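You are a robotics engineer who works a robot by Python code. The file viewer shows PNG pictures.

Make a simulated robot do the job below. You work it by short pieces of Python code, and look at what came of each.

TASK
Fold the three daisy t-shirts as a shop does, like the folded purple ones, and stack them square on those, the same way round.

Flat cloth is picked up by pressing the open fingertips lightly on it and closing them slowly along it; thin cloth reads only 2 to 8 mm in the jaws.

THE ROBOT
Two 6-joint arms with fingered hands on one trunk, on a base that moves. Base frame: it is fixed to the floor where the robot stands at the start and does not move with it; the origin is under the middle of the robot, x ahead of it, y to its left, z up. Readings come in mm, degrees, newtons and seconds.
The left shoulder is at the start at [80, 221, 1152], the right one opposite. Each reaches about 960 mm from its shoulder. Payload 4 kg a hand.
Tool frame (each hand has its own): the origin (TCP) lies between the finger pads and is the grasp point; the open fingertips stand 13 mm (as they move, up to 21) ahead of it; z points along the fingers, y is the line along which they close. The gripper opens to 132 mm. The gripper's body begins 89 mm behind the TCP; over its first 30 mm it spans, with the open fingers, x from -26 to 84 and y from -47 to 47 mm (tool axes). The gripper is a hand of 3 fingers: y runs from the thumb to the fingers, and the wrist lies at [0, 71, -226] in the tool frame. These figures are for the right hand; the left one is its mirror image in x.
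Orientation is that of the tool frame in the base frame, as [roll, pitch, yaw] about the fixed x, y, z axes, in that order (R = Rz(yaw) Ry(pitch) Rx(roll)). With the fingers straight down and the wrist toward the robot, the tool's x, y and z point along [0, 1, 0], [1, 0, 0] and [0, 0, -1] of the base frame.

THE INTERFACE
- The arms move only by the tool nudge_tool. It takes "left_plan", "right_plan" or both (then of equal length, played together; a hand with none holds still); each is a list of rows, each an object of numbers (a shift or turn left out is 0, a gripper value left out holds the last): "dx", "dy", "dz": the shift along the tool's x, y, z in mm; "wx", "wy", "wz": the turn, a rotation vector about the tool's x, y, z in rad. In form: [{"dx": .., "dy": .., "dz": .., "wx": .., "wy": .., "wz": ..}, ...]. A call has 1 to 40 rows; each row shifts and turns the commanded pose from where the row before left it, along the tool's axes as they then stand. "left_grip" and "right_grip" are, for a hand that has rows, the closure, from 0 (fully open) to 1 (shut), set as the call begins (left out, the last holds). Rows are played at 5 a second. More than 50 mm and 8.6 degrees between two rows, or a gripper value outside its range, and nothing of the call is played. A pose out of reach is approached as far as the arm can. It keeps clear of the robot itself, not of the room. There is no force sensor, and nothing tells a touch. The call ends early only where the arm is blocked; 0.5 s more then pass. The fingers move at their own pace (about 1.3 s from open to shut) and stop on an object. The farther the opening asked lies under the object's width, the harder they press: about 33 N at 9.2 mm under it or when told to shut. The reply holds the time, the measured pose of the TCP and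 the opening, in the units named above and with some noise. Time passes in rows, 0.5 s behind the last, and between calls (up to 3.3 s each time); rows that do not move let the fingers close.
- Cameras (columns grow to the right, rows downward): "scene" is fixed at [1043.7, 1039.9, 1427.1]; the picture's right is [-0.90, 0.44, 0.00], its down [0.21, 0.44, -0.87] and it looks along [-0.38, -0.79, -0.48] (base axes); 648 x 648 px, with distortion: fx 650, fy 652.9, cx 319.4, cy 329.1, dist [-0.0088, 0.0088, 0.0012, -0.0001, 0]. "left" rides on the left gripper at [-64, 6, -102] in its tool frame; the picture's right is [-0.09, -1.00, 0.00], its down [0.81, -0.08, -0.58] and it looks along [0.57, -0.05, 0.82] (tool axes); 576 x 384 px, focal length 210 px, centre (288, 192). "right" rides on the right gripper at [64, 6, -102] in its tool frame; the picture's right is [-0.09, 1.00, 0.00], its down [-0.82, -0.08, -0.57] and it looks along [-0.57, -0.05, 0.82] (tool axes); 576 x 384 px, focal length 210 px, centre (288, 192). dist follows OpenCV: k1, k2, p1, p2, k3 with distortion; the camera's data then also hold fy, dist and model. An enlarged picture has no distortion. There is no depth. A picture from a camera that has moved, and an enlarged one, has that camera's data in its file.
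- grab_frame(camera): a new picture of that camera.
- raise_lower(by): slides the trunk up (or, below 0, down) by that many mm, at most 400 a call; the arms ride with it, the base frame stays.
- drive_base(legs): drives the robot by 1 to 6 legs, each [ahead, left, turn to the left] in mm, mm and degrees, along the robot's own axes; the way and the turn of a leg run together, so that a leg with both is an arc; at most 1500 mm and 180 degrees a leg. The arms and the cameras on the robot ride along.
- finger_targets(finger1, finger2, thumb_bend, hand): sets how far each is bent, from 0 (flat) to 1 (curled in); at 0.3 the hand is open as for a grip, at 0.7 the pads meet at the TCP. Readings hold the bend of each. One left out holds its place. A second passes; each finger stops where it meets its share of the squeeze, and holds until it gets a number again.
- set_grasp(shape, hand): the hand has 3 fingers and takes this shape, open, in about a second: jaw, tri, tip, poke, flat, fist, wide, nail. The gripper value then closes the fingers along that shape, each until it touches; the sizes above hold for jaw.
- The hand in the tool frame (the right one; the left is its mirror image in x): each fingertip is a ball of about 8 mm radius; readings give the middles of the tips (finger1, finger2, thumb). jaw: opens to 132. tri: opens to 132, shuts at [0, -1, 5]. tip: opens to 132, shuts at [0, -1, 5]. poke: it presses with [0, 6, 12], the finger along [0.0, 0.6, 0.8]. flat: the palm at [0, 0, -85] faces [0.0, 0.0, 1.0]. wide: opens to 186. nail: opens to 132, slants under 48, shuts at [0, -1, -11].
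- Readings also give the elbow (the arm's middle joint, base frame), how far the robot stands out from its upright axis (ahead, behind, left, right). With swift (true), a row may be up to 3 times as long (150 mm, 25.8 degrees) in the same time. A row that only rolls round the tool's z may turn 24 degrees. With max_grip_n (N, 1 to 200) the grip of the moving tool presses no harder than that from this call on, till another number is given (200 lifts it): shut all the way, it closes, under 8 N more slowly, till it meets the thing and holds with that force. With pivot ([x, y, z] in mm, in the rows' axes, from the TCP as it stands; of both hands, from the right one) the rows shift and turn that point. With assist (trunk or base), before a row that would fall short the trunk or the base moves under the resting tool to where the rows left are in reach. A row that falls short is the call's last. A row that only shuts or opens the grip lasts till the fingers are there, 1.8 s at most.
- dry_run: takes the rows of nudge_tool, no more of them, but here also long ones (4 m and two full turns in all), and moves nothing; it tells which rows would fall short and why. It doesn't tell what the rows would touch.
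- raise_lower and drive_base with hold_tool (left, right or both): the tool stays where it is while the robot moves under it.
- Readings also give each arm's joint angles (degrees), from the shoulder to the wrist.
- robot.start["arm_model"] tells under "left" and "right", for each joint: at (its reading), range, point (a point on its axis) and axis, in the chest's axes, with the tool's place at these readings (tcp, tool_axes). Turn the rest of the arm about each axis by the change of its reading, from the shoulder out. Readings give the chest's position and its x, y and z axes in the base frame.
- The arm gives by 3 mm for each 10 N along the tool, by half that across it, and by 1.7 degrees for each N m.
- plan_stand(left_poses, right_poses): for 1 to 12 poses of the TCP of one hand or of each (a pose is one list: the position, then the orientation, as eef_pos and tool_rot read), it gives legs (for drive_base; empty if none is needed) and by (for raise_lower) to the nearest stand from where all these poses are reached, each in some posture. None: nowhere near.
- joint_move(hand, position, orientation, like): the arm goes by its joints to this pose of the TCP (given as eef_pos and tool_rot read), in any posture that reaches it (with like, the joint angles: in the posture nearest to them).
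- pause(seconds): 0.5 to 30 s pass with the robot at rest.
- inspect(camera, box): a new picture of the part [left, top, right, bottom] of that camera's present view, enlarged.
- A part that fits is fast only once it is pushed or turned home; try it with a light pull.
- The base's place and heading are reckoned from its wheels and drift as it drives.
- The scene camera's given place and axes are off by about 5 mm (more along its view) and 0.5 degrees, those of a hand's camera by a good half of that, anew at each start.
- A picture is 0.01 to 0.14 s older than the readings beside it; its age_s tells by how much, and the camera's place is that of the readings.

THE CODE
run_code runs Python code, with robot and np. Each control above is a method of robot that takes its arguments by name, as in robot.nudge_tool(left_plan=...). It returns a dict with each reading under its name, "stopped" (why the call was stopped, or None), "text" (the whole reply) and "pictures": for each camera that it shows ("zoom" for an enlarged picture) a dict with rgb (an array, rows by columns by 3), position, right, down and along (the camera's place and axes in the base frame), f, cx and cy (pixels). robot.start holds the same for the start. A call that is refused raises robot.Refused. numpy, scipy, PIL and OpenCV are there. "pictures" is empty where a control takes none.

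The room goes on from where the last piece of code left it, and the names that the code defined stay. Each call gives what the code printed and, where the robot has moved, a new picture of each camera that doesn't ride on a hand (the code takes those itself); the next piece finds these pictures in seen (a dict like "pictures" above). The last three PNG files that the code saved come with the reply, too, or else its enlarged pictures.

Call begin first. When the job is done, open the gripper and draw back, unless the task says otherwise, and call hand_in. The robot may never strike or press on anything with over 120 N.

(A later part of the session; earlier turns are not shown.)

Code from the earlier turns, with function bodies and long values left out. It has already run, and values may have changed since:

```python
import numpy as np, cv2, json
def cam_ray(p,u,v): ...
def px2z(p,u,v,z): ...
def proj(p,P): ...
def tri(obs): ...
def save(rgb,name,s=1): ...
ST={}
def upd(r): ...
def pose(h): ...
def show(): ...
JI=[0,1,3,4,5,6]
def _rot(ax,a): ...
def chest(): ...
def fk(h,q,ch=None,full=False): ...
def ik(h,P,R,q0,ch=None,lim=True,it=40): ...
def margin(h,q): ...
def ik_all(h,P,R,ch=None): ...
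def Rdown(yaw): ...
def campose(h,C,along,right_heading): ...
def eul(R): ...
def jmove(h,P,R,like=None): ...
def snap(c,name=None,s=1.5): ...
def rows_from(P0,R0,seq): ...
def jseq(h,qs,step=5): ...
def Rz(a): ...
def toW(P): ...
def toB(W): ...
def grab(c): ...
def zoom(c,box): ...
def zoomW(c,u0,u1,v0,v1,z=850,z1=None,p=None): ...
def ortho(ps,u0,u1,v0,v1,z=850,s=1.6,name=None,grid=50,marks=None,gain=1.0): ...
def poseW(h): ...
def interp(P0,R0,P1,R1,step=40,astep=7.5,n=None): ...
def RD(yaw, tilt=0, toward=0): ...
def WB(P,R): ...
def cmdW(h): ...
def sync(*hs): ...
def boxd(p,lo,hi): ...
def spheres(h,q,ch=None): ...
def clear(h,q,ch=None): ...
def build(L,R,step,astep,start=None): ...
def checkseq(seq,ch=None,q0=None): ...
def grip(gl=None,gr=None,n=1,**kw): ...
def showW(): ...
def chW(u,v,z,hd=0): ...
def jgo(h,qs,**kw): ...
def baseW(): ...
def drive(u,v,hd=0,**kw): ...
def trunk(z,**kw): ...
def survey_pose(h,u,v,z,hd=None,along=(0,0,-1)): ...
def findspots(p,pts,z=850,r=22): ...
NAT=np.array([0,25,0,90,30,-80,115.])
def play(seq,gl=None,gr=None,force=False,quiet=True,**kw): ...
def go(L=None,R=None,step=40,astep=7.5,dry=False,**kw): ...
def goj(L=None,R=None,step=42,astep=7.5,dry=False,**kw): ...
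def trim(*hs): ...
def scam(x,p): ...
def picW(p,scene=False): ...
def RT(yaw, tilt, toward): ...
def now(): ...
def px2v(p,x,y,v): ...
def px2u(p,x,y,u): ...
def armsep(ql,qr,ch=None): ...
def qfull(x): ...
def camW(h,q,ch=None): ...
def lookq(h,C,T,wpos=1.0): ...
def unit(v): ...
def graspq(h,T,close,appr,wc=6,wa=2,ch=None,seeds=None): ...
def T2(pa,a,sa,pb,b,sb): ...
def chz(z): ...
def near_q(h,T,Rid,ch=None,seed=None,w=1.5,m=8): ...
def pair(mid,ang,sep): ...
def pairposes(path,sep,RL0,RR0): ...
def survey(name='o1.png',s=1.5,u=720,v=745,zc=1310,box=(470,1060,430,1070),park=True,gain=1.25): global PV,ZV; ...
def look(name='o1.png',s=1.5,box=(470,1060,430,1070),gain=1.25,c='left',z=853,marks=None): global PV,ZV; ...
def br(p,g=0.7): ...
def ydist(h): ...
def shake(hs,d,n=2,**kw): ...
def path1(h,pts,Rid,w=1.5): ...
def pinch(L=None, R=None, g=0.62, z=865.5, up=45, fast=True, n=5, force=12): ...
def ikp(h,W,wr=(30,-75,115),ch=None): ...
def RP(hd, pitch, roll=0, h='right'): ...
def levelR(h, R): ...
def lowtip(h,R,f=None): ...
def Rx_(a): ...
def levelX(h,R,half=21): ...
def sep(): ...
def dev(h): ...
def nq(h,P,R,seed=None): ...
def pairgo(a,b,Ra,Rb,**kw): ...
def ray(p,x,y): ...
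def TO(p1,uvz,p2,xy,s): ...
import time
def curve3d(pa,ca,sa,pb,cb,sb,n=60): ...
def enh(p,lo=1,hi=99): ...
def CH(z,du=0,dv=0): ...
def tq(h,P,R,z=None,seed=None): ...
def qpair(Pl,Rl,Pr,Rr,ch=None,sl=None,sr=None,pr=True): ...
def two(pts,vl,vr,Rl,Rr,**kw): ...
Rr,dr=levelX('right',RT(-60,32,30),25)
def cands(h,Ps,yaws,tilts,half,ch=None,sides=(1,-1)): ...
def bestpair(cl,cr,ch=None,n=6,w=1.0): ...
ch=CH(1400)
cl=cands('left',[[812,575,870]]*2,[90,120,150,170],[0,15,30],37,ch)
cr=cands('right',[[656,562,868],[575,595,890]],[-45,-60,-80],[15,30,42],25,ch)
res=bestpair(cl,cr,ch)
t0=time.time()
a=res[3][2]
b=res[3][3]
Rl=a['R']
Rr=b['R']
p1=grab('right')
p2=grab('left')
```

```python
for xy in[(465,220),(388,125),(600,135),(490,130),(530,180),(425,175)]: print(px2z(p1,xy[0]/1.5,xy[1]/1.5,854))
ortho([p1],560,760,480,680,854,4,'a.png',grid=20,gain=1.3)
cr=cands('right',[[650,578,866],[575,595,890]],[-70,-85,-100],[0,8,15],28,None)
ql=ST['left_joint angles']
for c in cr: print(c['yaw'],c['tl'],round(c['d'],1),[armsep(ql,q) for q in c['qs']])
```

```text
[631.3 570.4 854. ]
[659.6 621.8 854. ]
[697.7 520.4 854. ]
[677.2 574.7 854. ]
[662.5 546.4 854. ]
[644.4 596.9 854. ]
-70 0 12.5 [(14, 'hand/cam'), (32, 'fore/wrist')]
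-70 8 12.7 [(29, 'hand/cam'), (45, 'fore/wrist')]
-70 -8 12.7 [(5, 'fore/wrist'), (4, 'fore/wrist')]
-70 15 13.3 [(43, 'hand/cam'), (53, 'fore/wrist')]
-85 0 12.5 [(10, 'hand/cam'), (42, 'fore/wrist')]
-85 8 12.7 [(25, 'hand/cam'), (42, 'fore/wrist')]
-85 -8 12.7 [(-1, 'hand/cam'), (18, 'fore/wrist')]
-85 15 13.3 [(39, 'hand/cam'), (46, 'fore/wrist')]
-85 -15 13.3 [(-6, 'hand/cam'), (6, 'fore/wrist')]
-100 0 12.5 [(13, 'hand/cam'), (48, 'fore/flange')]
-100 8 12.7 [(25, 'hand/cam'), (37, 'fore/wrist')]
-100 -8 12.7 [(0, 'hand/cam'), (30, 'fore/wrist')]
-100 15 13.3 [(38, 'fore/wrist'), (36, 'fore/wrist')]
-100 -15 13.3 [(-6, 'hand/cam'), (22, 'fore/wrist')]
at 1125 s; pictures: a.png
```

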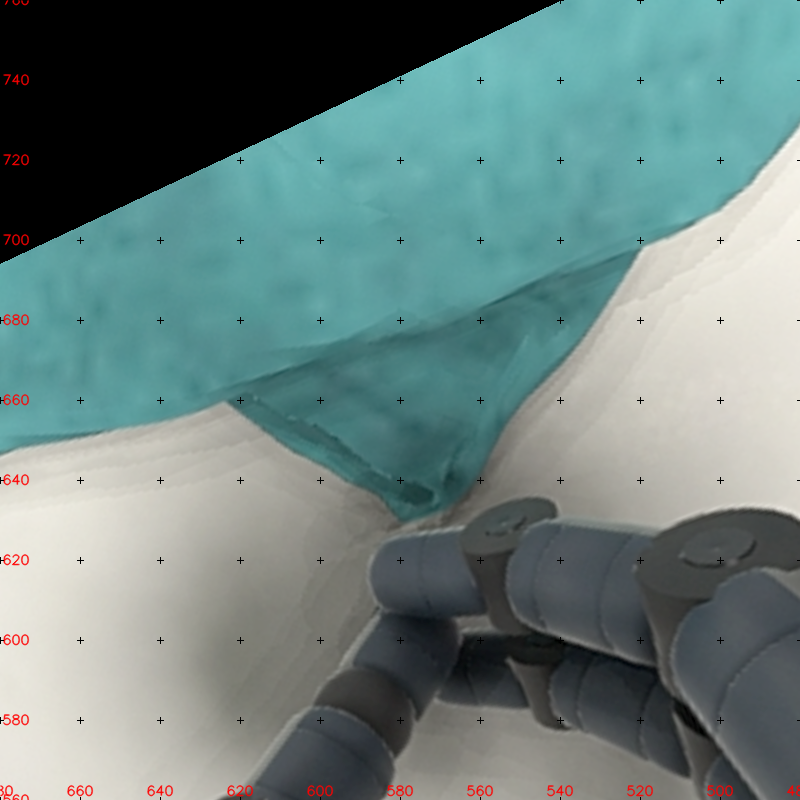

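```python
t0=time.time()
Rr,d=levelX('right',RD(-80,8,10),32)
go(R=[([625,576,895],Rr),([655,574,885],Rr)],gr=0.6,step=30,astep=8)
go(R=[([655,574,851+d+0.5],Rr)],step=12)
print(dev('left'),dev('right'))
grip(gr=1.0,n=7,max_grip_n=18)
print(ydist('right'))
p1=grab('right'); save(br(p1,1.2),'a.png',1.2)
go(R=[([645,574,882],Rr),([610,580,885],Rr)],step=12)
print(dev('left'),dev('right'),ydist('right'))
p1=grab('right'); save(br(p1,1.2),'b.png',1.5)
print(time.time()-t0)
```

```text
[1.8 0.2 2.7] [-1.3  0.2  2.6]
[19.4 21.5]
[1.9 0.2 2.6] [-1.5 -0.1  1.6] [16.9 18.4]
109.07402014732361
at 1134 s; pictures: scene, a.png, b.png
```

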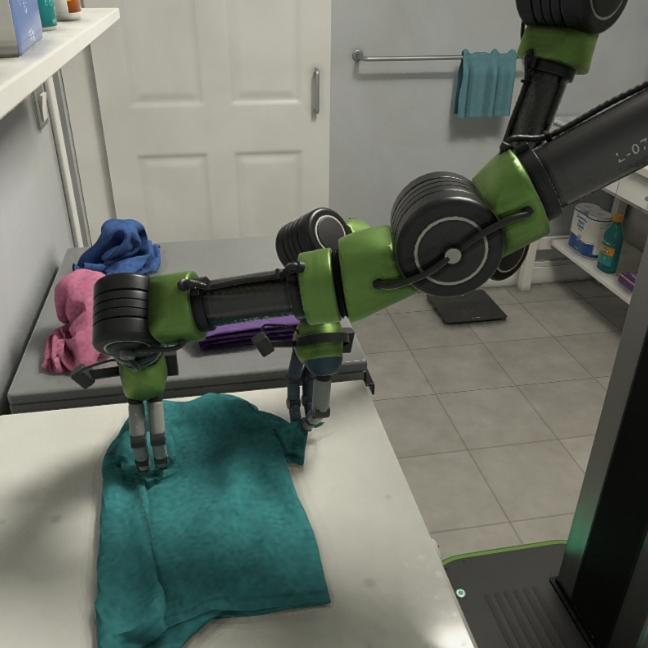

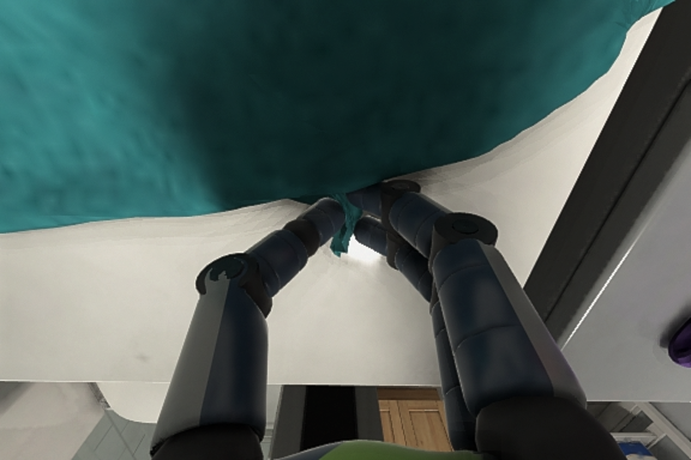

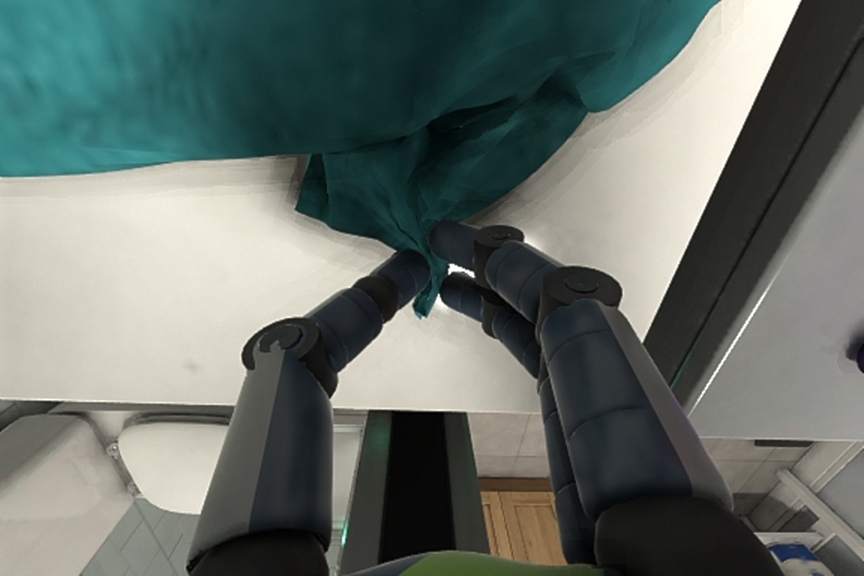

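```python
t0=time.time()
go(R=path1('right',[[585,582,890],[562,584,890]],Rr),step=15)
print(dev('left'),dev('right'),ydist('right'))
p1=grab('right'); save(br(p1,1.3),'b.png',1.5)
ps=grab('scene'); zs=zoomW('scene',520,900,450,700,850,900,ps); save(br(zs,1.3),'c.png',1.5)
print(time.time()-t0)
```

```text
[1.8 0.2 2.7] [-0.6 -1.8  0.8] [16.9 18.4]
32.65474724769592
at 1135 s; pictures: scene, b.png, c.png
```

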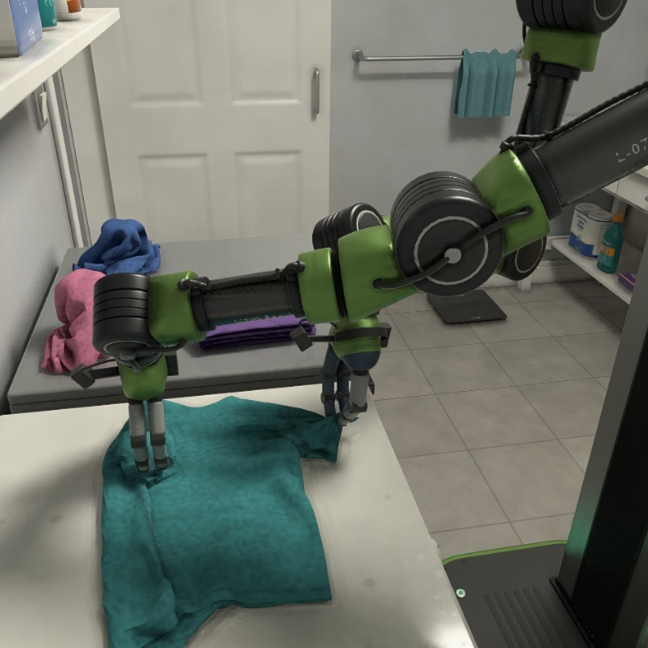

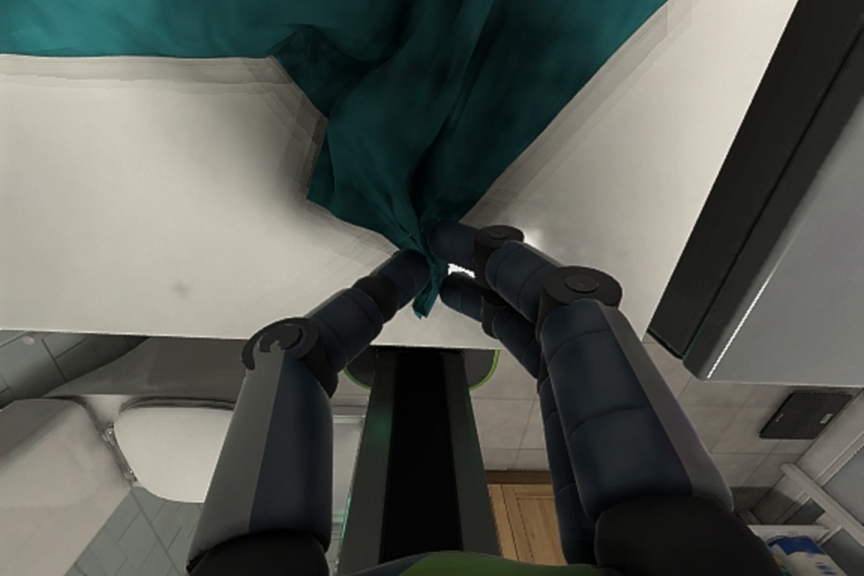

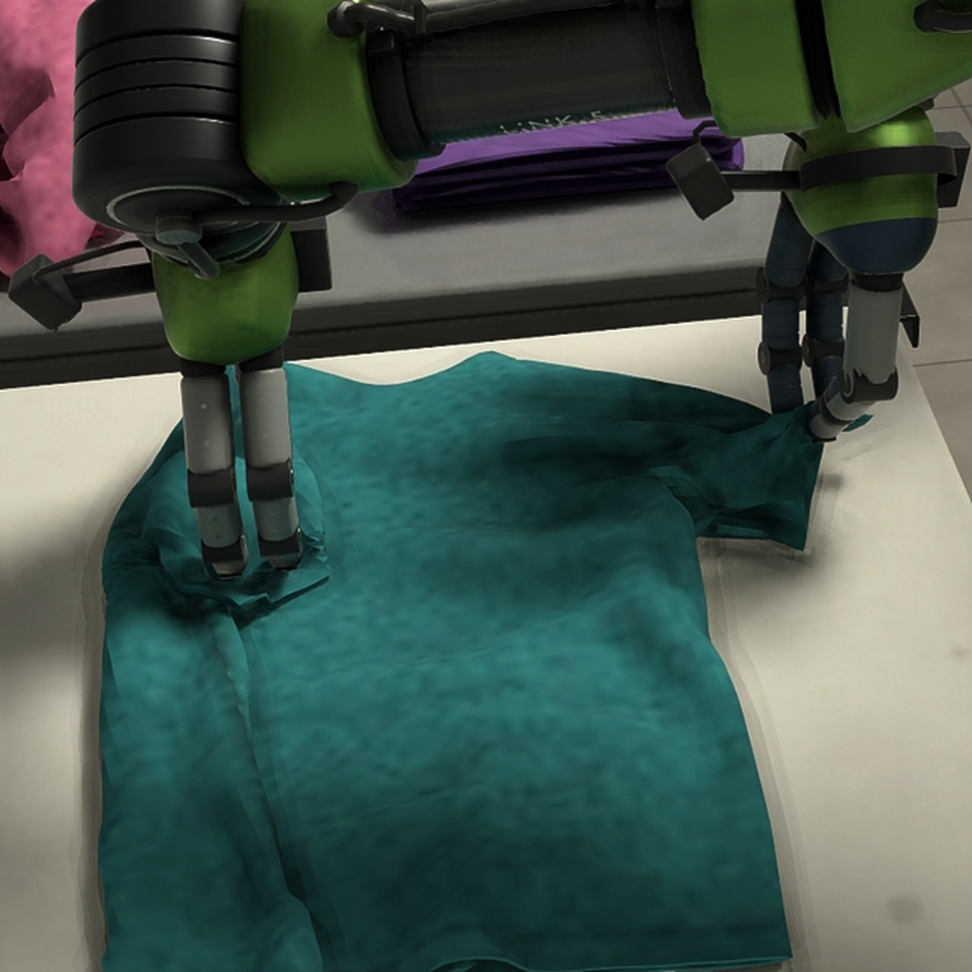

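```python
t0=time.time()
go(L=[([812,580,930],Rl)],R=path1('right',[[562,570,885]],Rr),step=25)
q,e=ik('left',*WB([680,800,1090],RD(100,35,0)),NAT)
q=near_q('left',[660,800,1090],RD(100,35,0),None,NAT)[0]
goj(L=q,gl=0.0,step=48,astep=8.3)
look('o1.png',1.7,(500,960,430,950))
ps=grab('scene'); zs=zoomW('scene',520,900,450,900,850,900,ps)
ortho([zs],500,960,430,950,856,1.7,'a.png',gain=1.3)
print(time.time()-t0)
```

```text
80.3693597316742
at 1140 s; pictures: scene, o1.png, a.png
```

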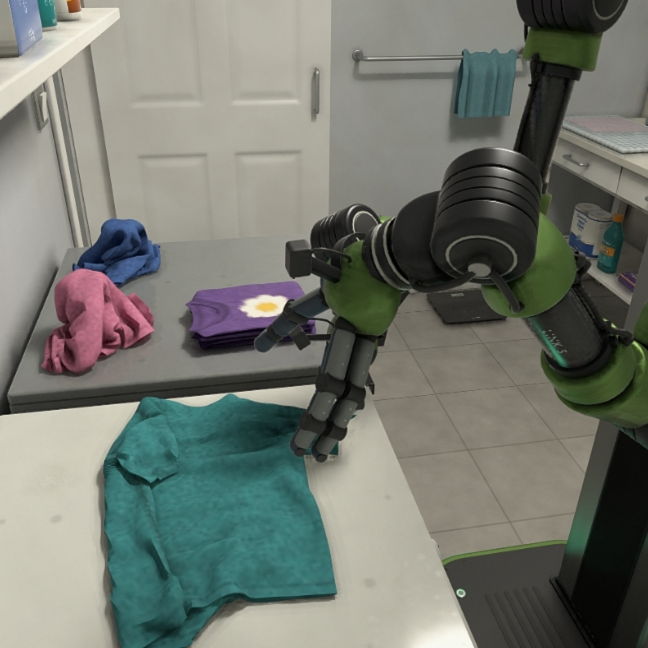

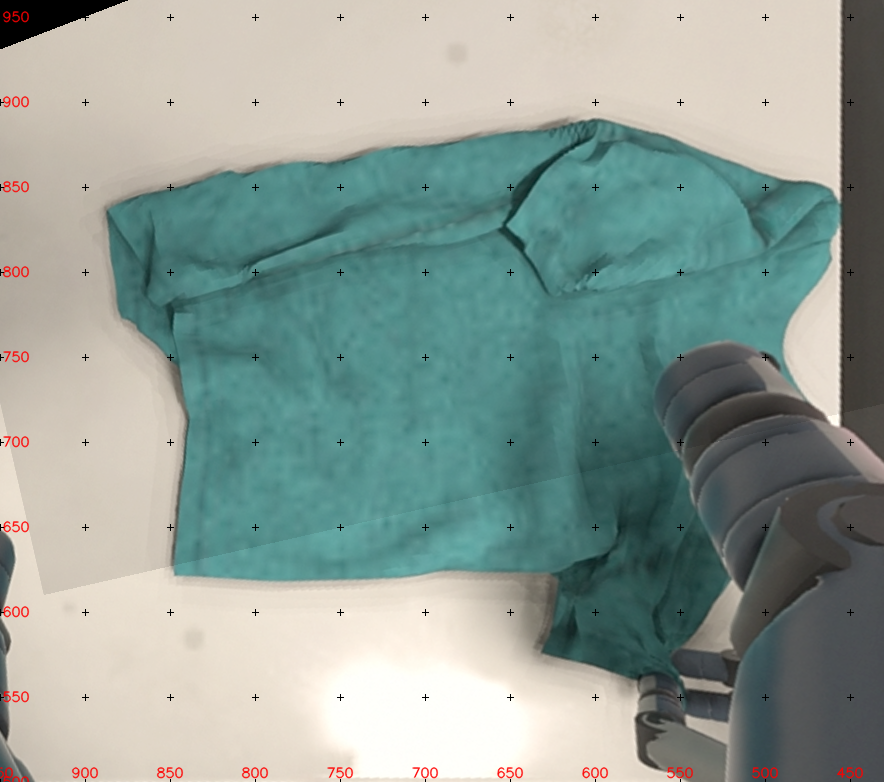

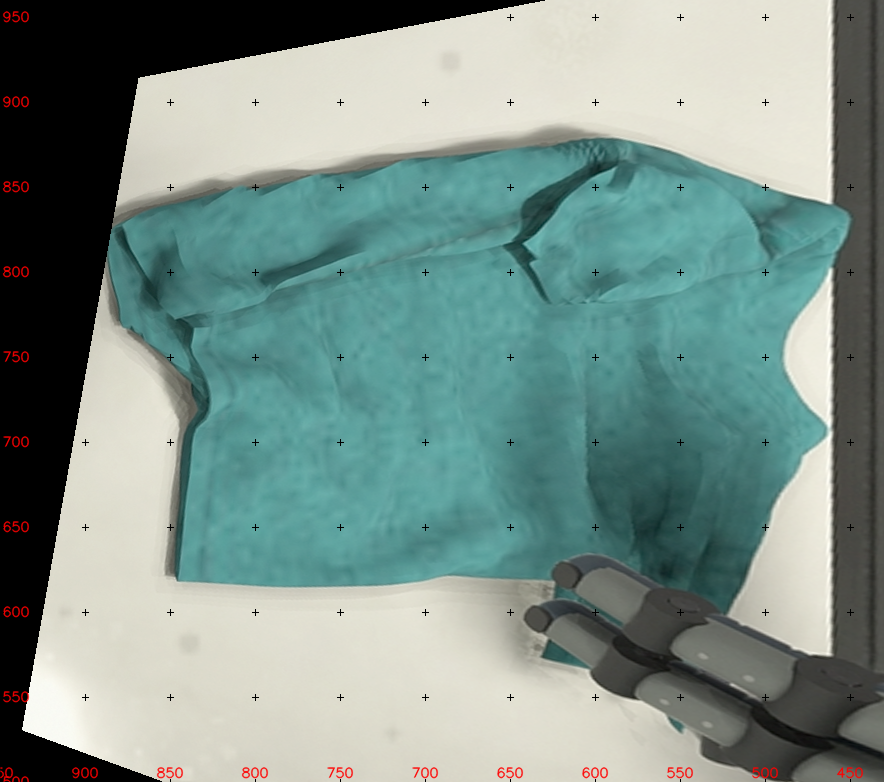

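```python
t0=time.time()
Rr1=RD(-80,15,10)
pts=[[575,570,925],[615,570,965],[675,570,992]]
ql=near_q('left',[570,860,960],RD(150,30,20),None,NAT)
print(ql)
goj(L=ql[0],gl=0.5,step=48,astep=8.3)
go(R=path1('right',pts,Rr1),step=22)
print(dev('right'),ydist('right'))
p2=grab('left'); save(br(p2,1.3),'b.png',1.5)
ps=grab('scene'); zs=zoomW('scene',560,900,450,900,850,1000,ps); save(br(zs,1.3),'c.png',1.5)
print(time.time()-t0)
```

```text
(array([ 19.5, -18.7,   0. , 131.7,  34.5, -59.7, 118.6]), array([[-0.4, -0.8,  0.5],
       [-0.8,  0.5,  0.2],
       [-0.4, -0.3, -0.9]]), np.float64(1.4326950877199543e-05), np.float64(0.1536853850549873))
[-0.2 -0.9  0.9] [16.9 18.4]
73.21415519714355
at 1144 s; pictures: scene, b.png, c.png
```

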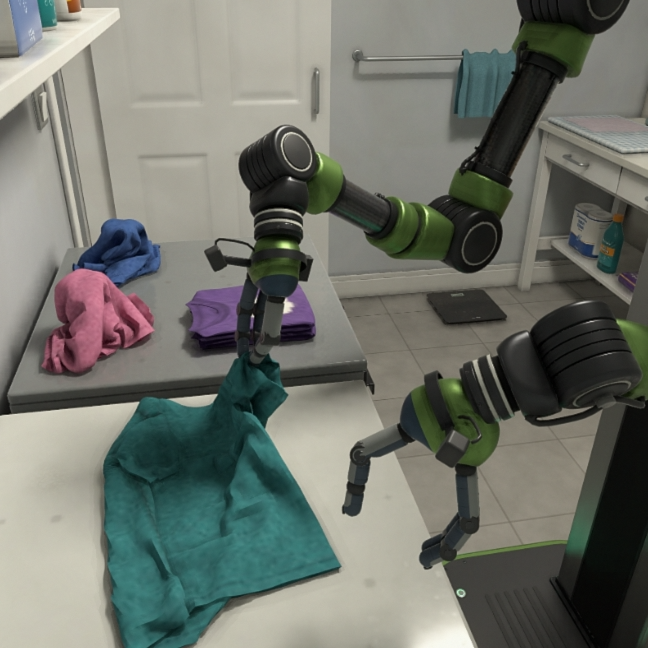

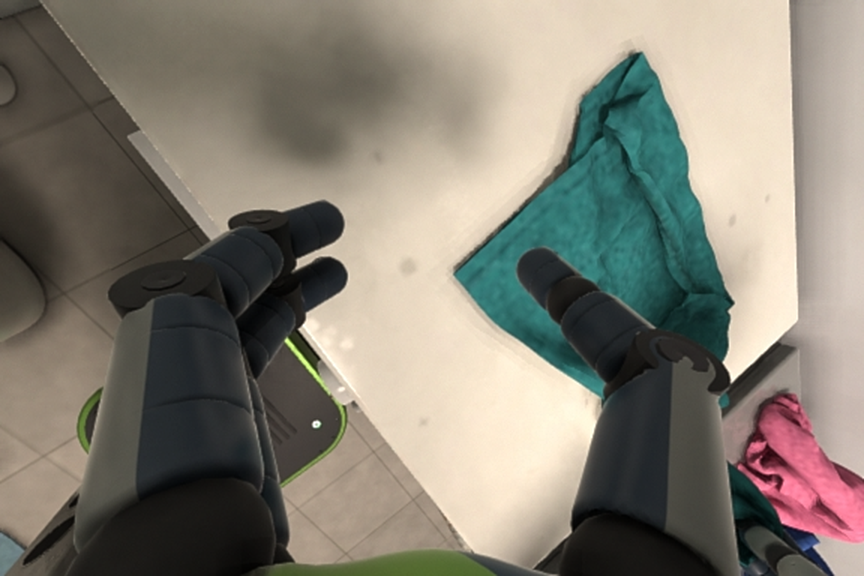

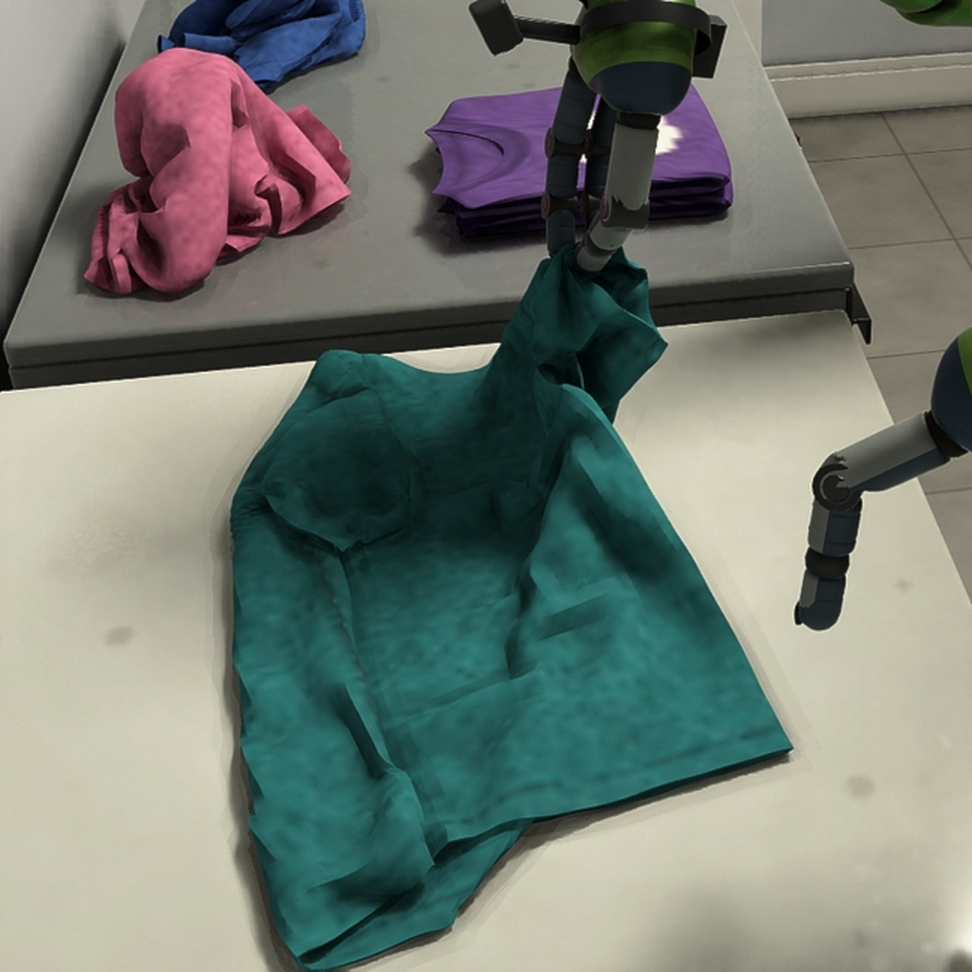

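```python
curve3d(p2,[(455,274),(490,317),(530,350),(570,378),(600,396)],1.5,zs,[(792,748),(765,692),(735,635),(705,580),(680,535),(645,475),(610,420),(565,385)],1.5)
print(px2z(p2,454/1.5,273/1.5,853),px2z(zs,792/1.5,748/1.5,853))
for tl in(30,45,60):
  for yw in(150,165,180):
    print(tl,yw,[tq('left',P,RD(yw,tl,yw-180)) for P in([610,700,890],[625,800,890])])
for tl in(0,-15,-30):
  print(tl,[tq('left',[705,840,880],RD(yw,tl,yw-180)) for yw in(150,165)])
```

```text
(455, 274) [(array([792., 748.]), array([608., 815., 860.]), np.float64(0.7))]
(490, 317) [(array([753., 669.]), array([617., 769., 863.]), np.float64(0.0))]
(530, 350) [(array([715., 598.]), array([630., 732., 877.]), np.float64(1.1))]
(570, 378) [(array([676., 528.]), array([644., 698., 894.]), np.float64(0.6))]
(600, 396) [(array([650., 483.]), array([655., 679., 908.]), np.float64(0.8))]
[610.5 812.9 853. ] [606.6 809.7 853. ]
30 150 ["[  2 -15 115  47 -44 130] e0 a0 (45, 'fing/tops')", "[ 20 -10 110  58 -58 117] e0 a0 (45, 'fing/tops')"]
30 165 ["[ -6 -17 117  21 -31 158] e0 a2 (44, 'fing/tops')", "[ 14 -14 114  44 -42 134] e0 a0 (45, 'fing/tops')"]
30 180 ["[ -6 -19 116  19 -25 164] e0 a14 (40, 'fing/tops')", "[  6 -16 116  16 -31 164] e0 a2 (44, 'fing/tops')"]
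45 150 ["[  6 -19 111  78 -37 101] e0 a1 (27, 'fing/tops')", "[ 25 -13 105  81 -56  97] e0 a1 (27, 'fing/tops')"]
45 165 ["[ -2 -20 115  46 -25 135] e0 a9 (35, 'fing/tops')", "[ 17 -18 110  76 -34 103] e0 a1 (27, 'fing/tops')"]
45 180 ["[ -7 -20 116  19 -21 164] e0 a16 (38, 'fing/tops')", "[  8 -20 113  41 -17 139] e0 a6 (32, 'fing/tops')"]
60 150 ["[ 10 -20 102 110 -44  70] e0 a2 (8, 'fing/tops')", "[ 29 -13  96 104 -62  77] e0 a1 (8, 'fing/tops')"]
60 165 ["[ 10 -20 100 115 -44  69] e0 a16 (6, 'fing/tops')", "[ 21 -19 101 112 -41  69] e0 a3 (9, 'fing/tops')"]
60 180 ["[ -7 -20 116  18 -21 164] e0 a28 (38, 'fing/tops')", "[ 20 -20 102 116 -37  67] e0 a15 (8, 'fing/tops')"]
0 ["[ 12  15  90  27 -75 138] e0 a0 (65, 'fing/tops')", "[ 10  14  92  17 -70 154] e0 a1 (65, 'fing/tops')"]
-15 ["[  7  23  81  15 -84 143] e0 a0 (55, 'thumb/tops')", "[  7  23  81  10 -81 158] e0 a1 (55, 'thumb/tops')"]
-30 ["[  4  32  66   6 -90 146] e0 a0 (38, 'thumb/tops')", "[  5  33  64   4 -88 160] e0 a1 (38, 'thumb/tops')"]
at 1144 s; pictures: none, as the robot has not moved
```

```python
t0=time.time()
def halfg(g): return np.interp(g,[0,.3,.5,.6,.7,.8,.9,1],[74,54,41,33.5,26.5,20.5,15,8])
def tcp_for_fingers(F,R,g):
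    # TCP such that the mean of the two fingertips is at F (xy) and the lower one at F[2]
    hf=halfg(g);f=np.array([[12,hf,4.5],[-12,hf,4.5]])@R.T
    return np.array([F[0]-f[:,0].mean(),F[1]-f[:,1].mean(),F[2]-f[:,2].min()])
Rs=RD(155,42,-25);g=0.65
P=[tcp_for_fingers(F,Rs,g) for F in([595,712,875],[610,710,861],[650,712,861],[643,742,861],[633,775,861],[630,790,861])]
print(np.round(P))
q=near_q('left',P[0],Rs)[0];print(armsep(q,ST['right_joint angles']),armsep(near_q('left',P[2],Rs)[0],ST['right_joint angles']))
go(L=path1('left',[[575,780,930],P[0],P[1],P[2]],Rs),gl=g,step=30,astep=8)
p2=grab('left'); save(br(p2,1.3),'a.png',1.3)
go(L=path1('left',P[3:],Rs),step=14)
print(dev('left'))
p2=grab('left'); save(br(p2,1.3),'b.png',1.3)
ps=grab('scene'); zs=zoomW('scene',540,900,600,900,850,950,ps); save(br(zs,1.3),'c.png',1.3)
print(time.time()-t0)
```

```text
[[612. 704. 898.]
 [627. 702. 884.]
 [667. 704. 884.]
 [660. 734. 884.]
 [650. 767. 884.]
 [647. 782. 884.]]
(87, 'thumb/thumb') (78, 'hand/thumb')
[ 1.8 -0.4  0.1]
84.0517508983612
at 1149 s; pictures: scene, a.png, b.png, c.png
```

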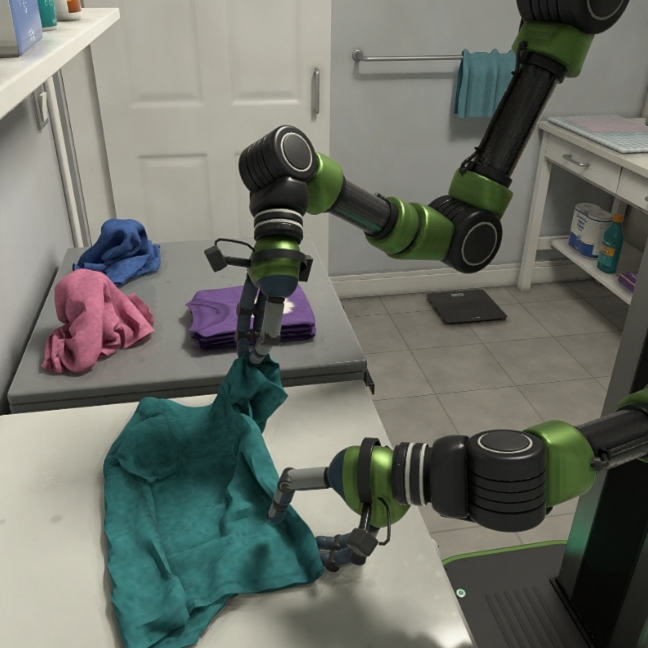

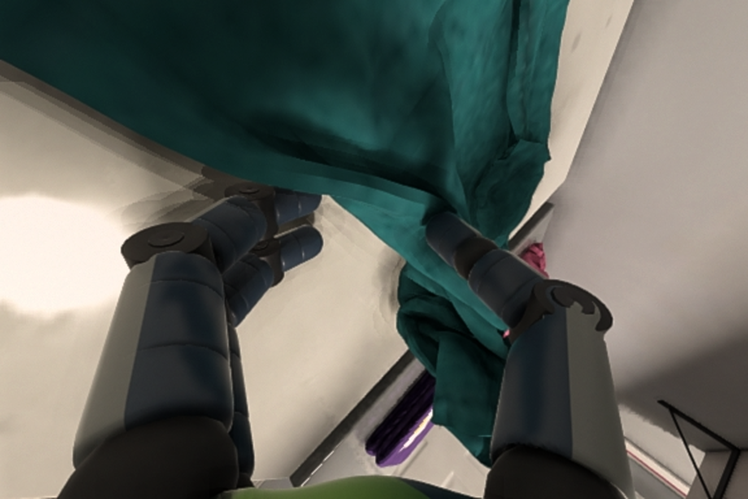

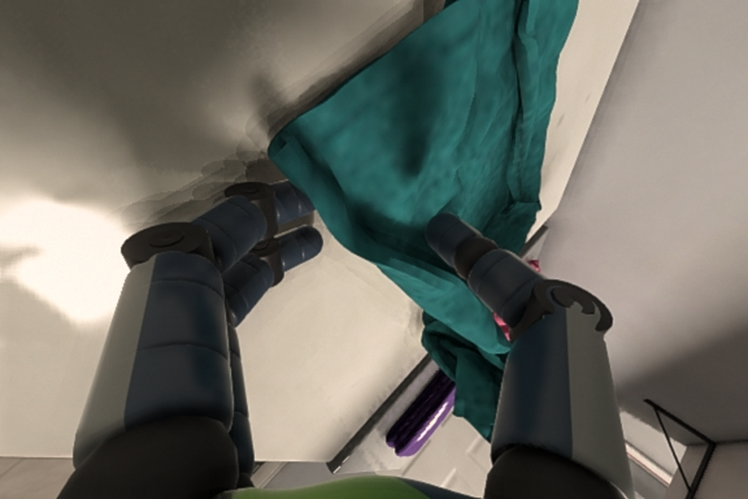

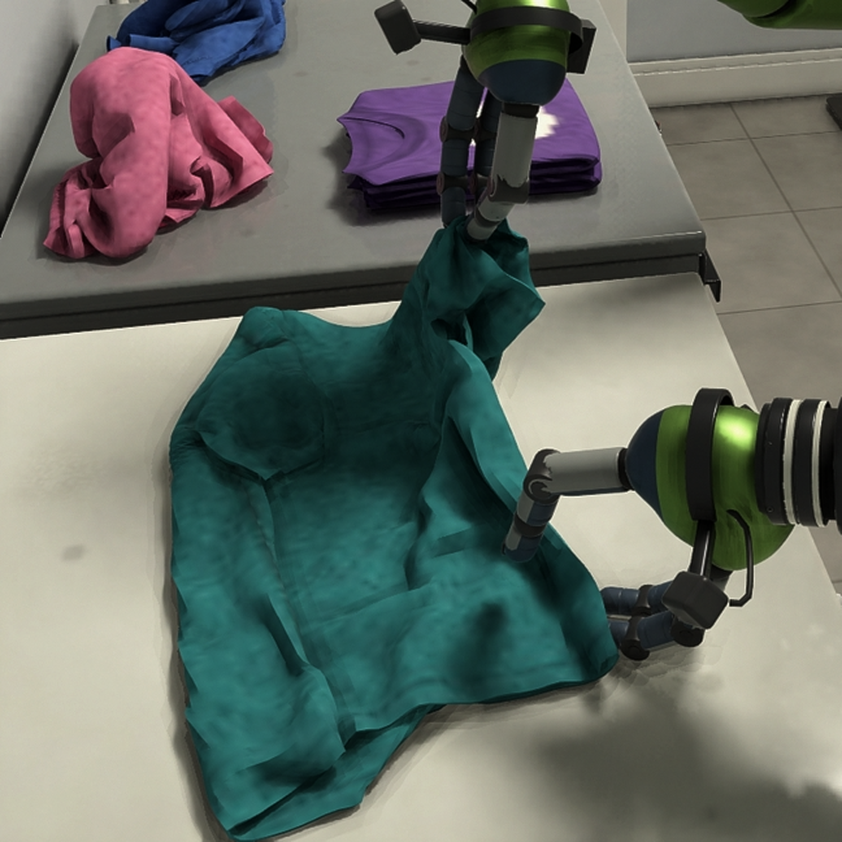

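```python
t0=time.time()
go(L=path1('left',[[657,783,884]],Rs),step=14)
go(L=path1('left',[[657,784,882],[656,785,880],[655,786,878],[654,787,877],[654,787,877],[654,787,877]],Rs),gl=1.0,max_grip_n=18)
print(ydist('left'),dev('left'))
p2=grab('left'); save(br(p2,1.3),'b.png',1.3)
print(time.time()-t0)
```

```text
[15.8 17.7] [1.4 0.  0.4]
42.746074199676514
at 1153 s; pictures: scene, b.png
```

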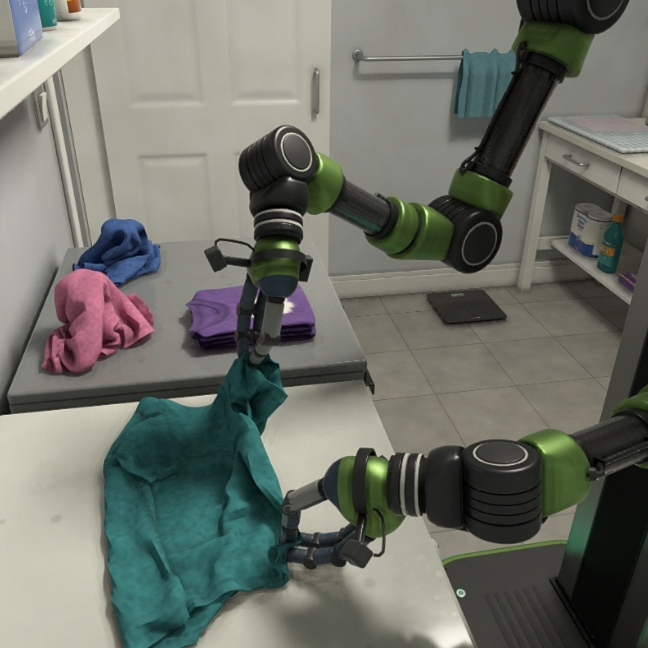

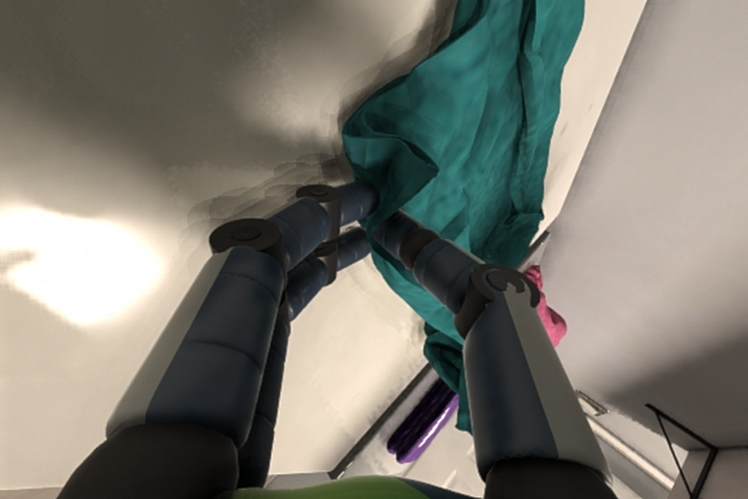

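```python
t0=time.time()
sl=path1('left',[[648,812,903],[678,827,908],[703,831,893],[714,832,876]],[RD(158,32,-22),RD(162,14,-18),RD(165,-4,-15),RD(168,-15,-12)])
sr=path1('right',[[690,572,985],[735,570,965],[775,568,928],[797,567,888]],[RD(-80,12,10),RD(-80,3,10),RD(-80,-8,10),RD(-80,-15,10)])
print([armsep(near_q('left',a[0],a[1])[0],near_q('right',b[0],b[1])[0]) for a,b in zip(sl,sr)])
go(L=sl,R=sr,step=22,astep=7)
print(dev('left'),dev('right'),ydist('left'),ydist('right'))
p1=grab('right'); save(br(p1,1.3),'a.png',1.3)
p2=grab('left'); save(br(p2,1.3),'b.png',1.3)
ps=grab('scene'); zs=zoomW('scene',600,900,450,900,850,920,ps); save(br(zs,1.3),'c.png',1.3)
print(time.time()-t0)
```

```text
[(159, 'hand/thumb'), (156, 'hand/thumb'), (147, 'hand/thumb'), (145, 'hand/thumb')]
[0.6 0.6 0.8] [3.7 1.7 0.6] [10.  10.9] [13.7 13.6]
97.7126579284668
at 1157 s; pictures: scene, a.png, b.png, c.png
```

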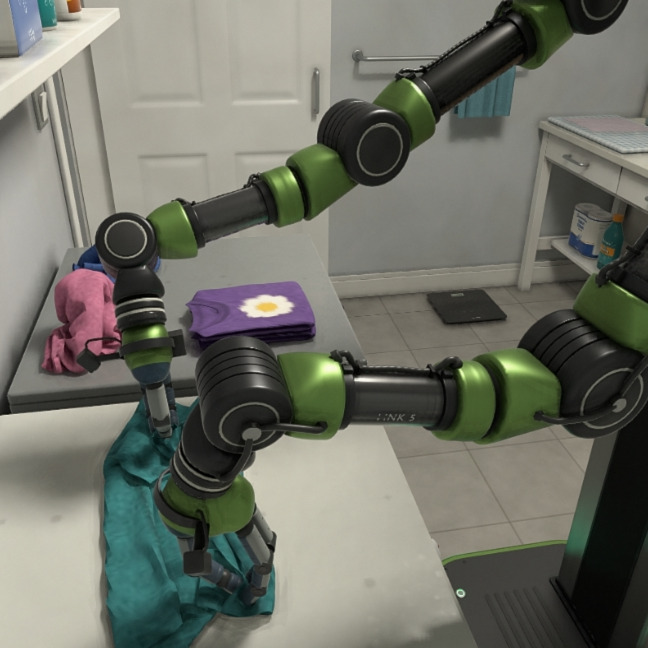

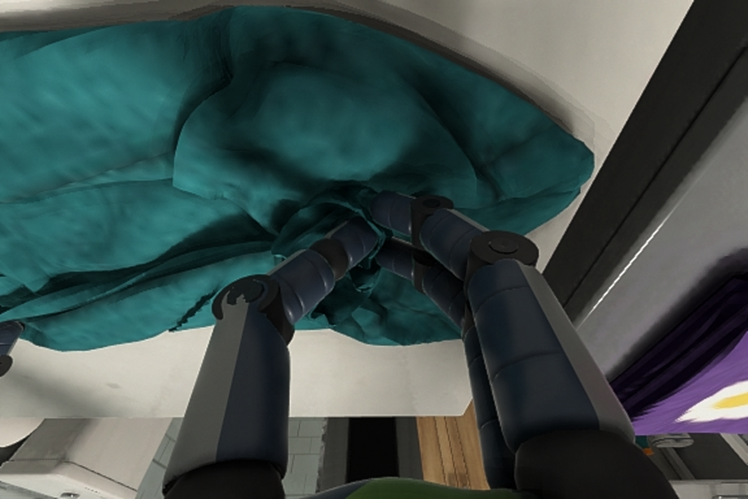

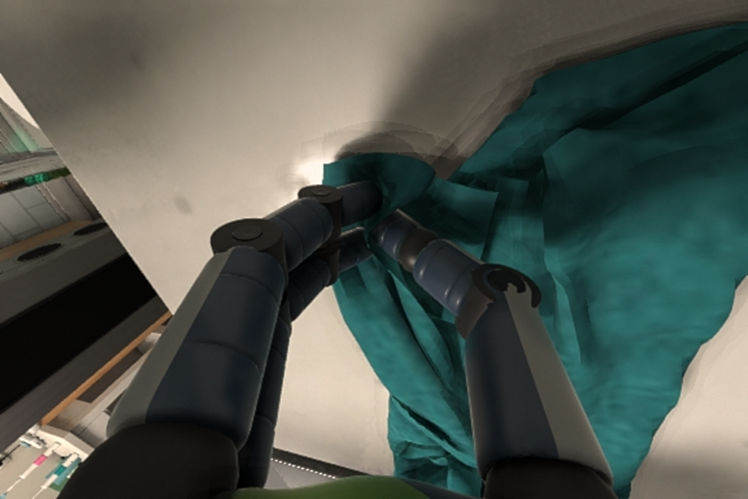

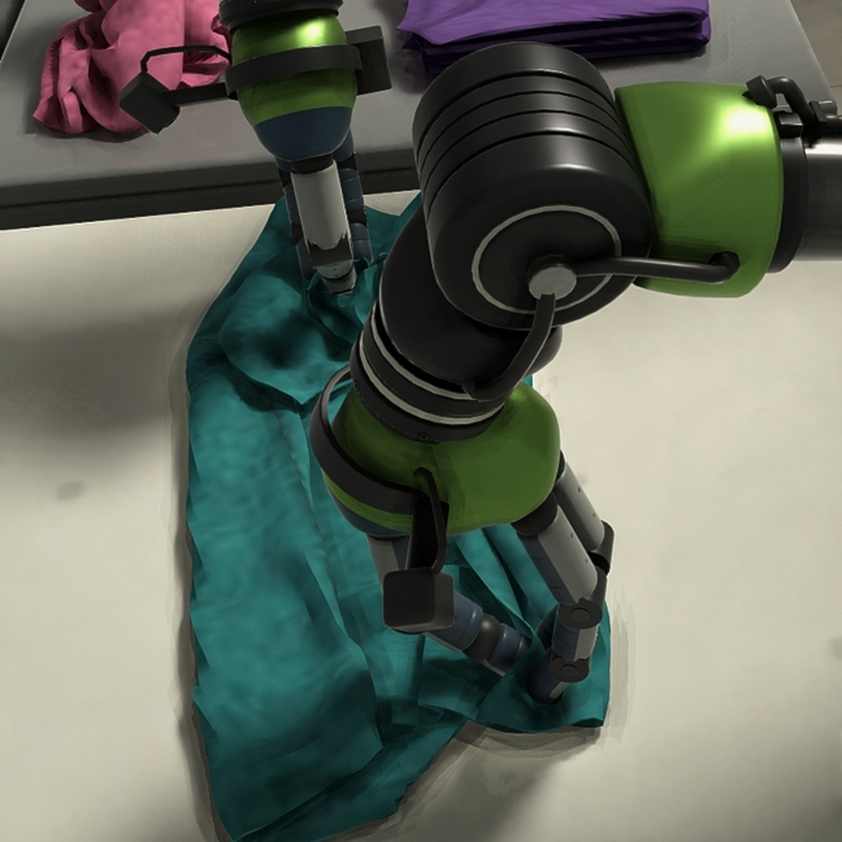

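```python
t0=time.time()
Rl=cmdW('left')[1];Rr=cmdW('right')[1]
go(L=[([716,832,878],Rl),([720,833,880],Rl),([724,834,882],Rl)],R=[([799,567,888],Rr),([800,567,889],Rr),([802,567,890],Rr)],gl=0.78,gr=0.72)
go(L=[([732,838,895],Rl),([735,845,950],Rl)],R=path1('right',[[810,565,905],[800,550,970]],RD(-80,0,10)),step=30)
trunk(1460)
survey(u=740,v=690,box=(600,960,420,940),s=2)
print(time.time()-t0, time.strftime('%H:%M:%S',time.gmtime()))
```

```text
check False {'left': {'n': 12, 'err': 0.0, 'margin': (15, 0), 'clear': (52, 'cam/shelf'), 'q': [-7, 24, 0, 118, 27, -99, 109]}, 'right': {'n': 12, 'err': 0.0, 'margin': (20, 0), 'clear': (1, 'wrist/shelf'), 'q': [30, 15, 0, 115, 25, -90, 110]}}
Traceback (most recent call last):
  File "code250", line 7, in <module>
    survey(u=740,v=690,box=(600,960,420,940),s=2)
    ~~~~~~^^^^^^^^^^^^^^^^^^^^^^^^^^^^^^^^^^^^^^^
  File "code47", line 12, in survey
    goj(L=q,R=(PARK['right'] if park else None),step=48,astep=8.3,gl=0.0)
    ~~~^^^^^^^^^^^^^^^^^^^^^^^^^^^^^^^^^^^^^^^^^^^^^^^^^^^^^^^^^^^^^^^^^^
  File "code19", line 48, in goj
    return play(seq,**kw)
  File "code19", line 6, in play
    if not ok and not force: raise RuntimeError('not played')
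                             ^^^^^^^^^^^^^^^^^^^^^^^^^^^^^^^^
RuntimeError: not played
at 1161 s; pictures: scene
```

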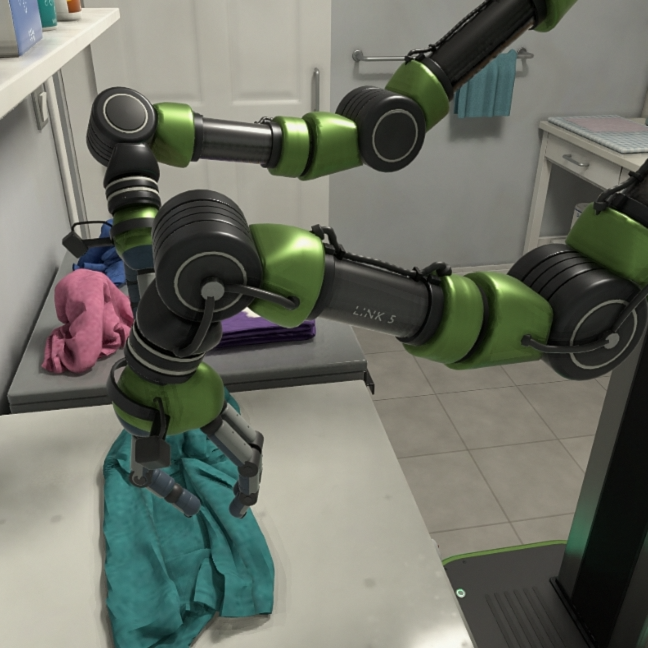

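```python
t0=time.time()
showW();print(clear('right',ST['right_joint angles']))
P,R_=cmdW('right')
go(R=[(P+np.array([-70,-10,-10]),R_)],force=True)
_trunk=trunk
def trunk(z,**kw):
    if not kw.get('hold_tool'):
        for h in('left','right'):
            c=min(clear(h,ST[h+'_joint angles'],CH(zz)) for zz in np.linspace(ST['chest position'][2],z,5))
            if c[0]<15: raise RuntimeError('trunk: %s %s'%(h,c))
    return _trunk(z,**kw)
survey(u=740,v=690,box=(600,960,420,940),s=2)
print(time.time()-t0)
```

```text
left [ 734.   844.8 1007.8] cmd [ 734.   844.8 1007.8] yaw 167 z [-25.   4. -97.] gap 30.7 q [  7.  29.  84.   9. -89. 162.]
right [ 799.   549.1 1029.6] cmd [ 799.   549.1 1029.6] yaw -80 z [   0.    0. -100.] gap 37.3 q [-13.  47.  54.  40. -96.  99.]
t 1161.2 base [ 98.7 557. ] 0.0 chest z 1455.9
(-1, 'wrist/shelf')
14.125633478164673
at 1167 s; pictures: scene, o1.png
```

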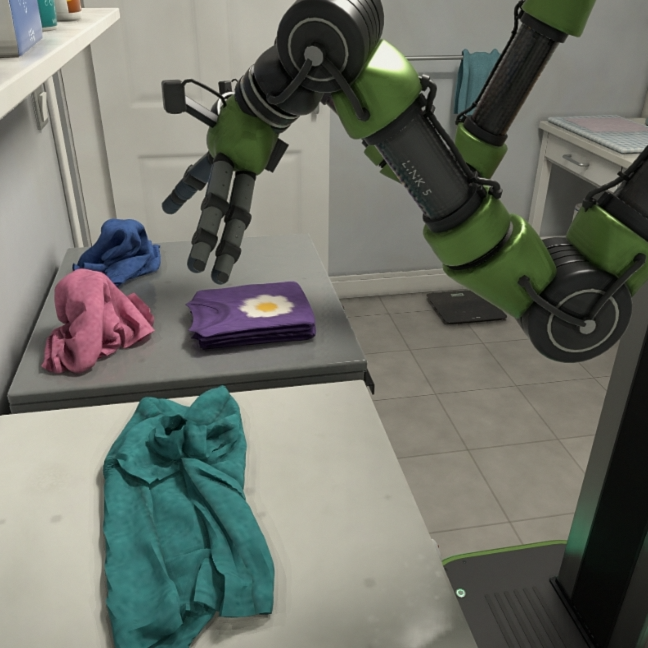

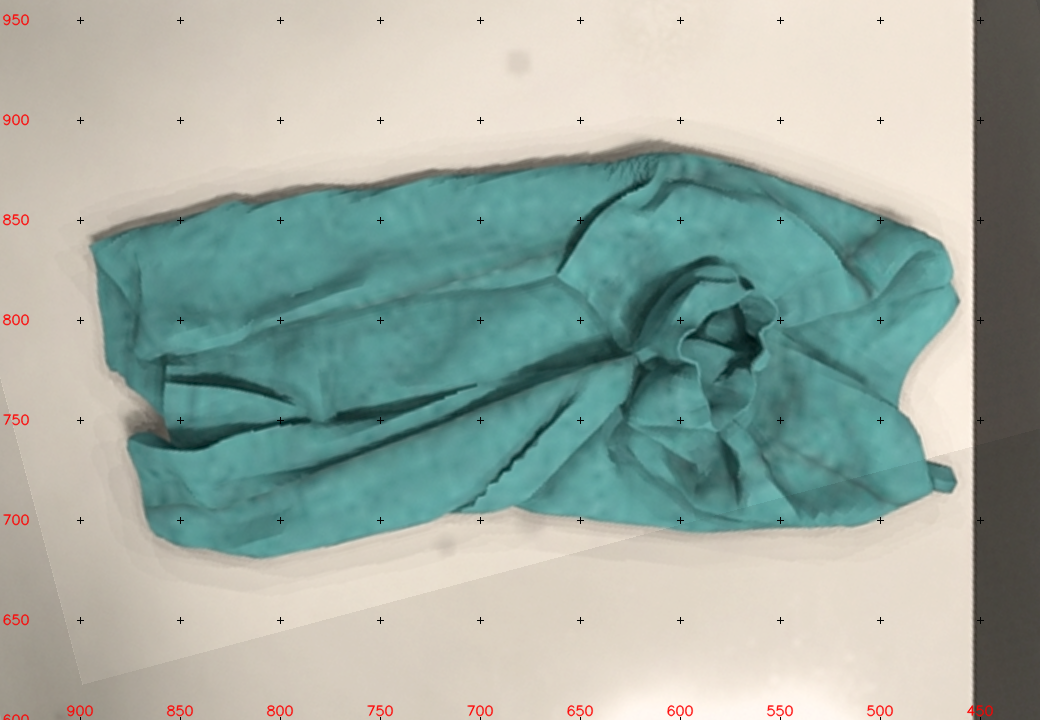

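```python
zl=zoomW('left',690,890,500,680,870,None,PV)
ortho([zl],680,900,480,700,880,4.2,'a.png',grid=20,gain=1.3)
ps=grab('scene'); zs=zoomW('scene',690,890,480,680,850,900,ps); save(br(zs,1.4),'c.png',1.5)
print(PV['position'])
```

```text
[ 742.5  689.4 1310.2]
at 1167 s; pictures: a.png, c.png
```

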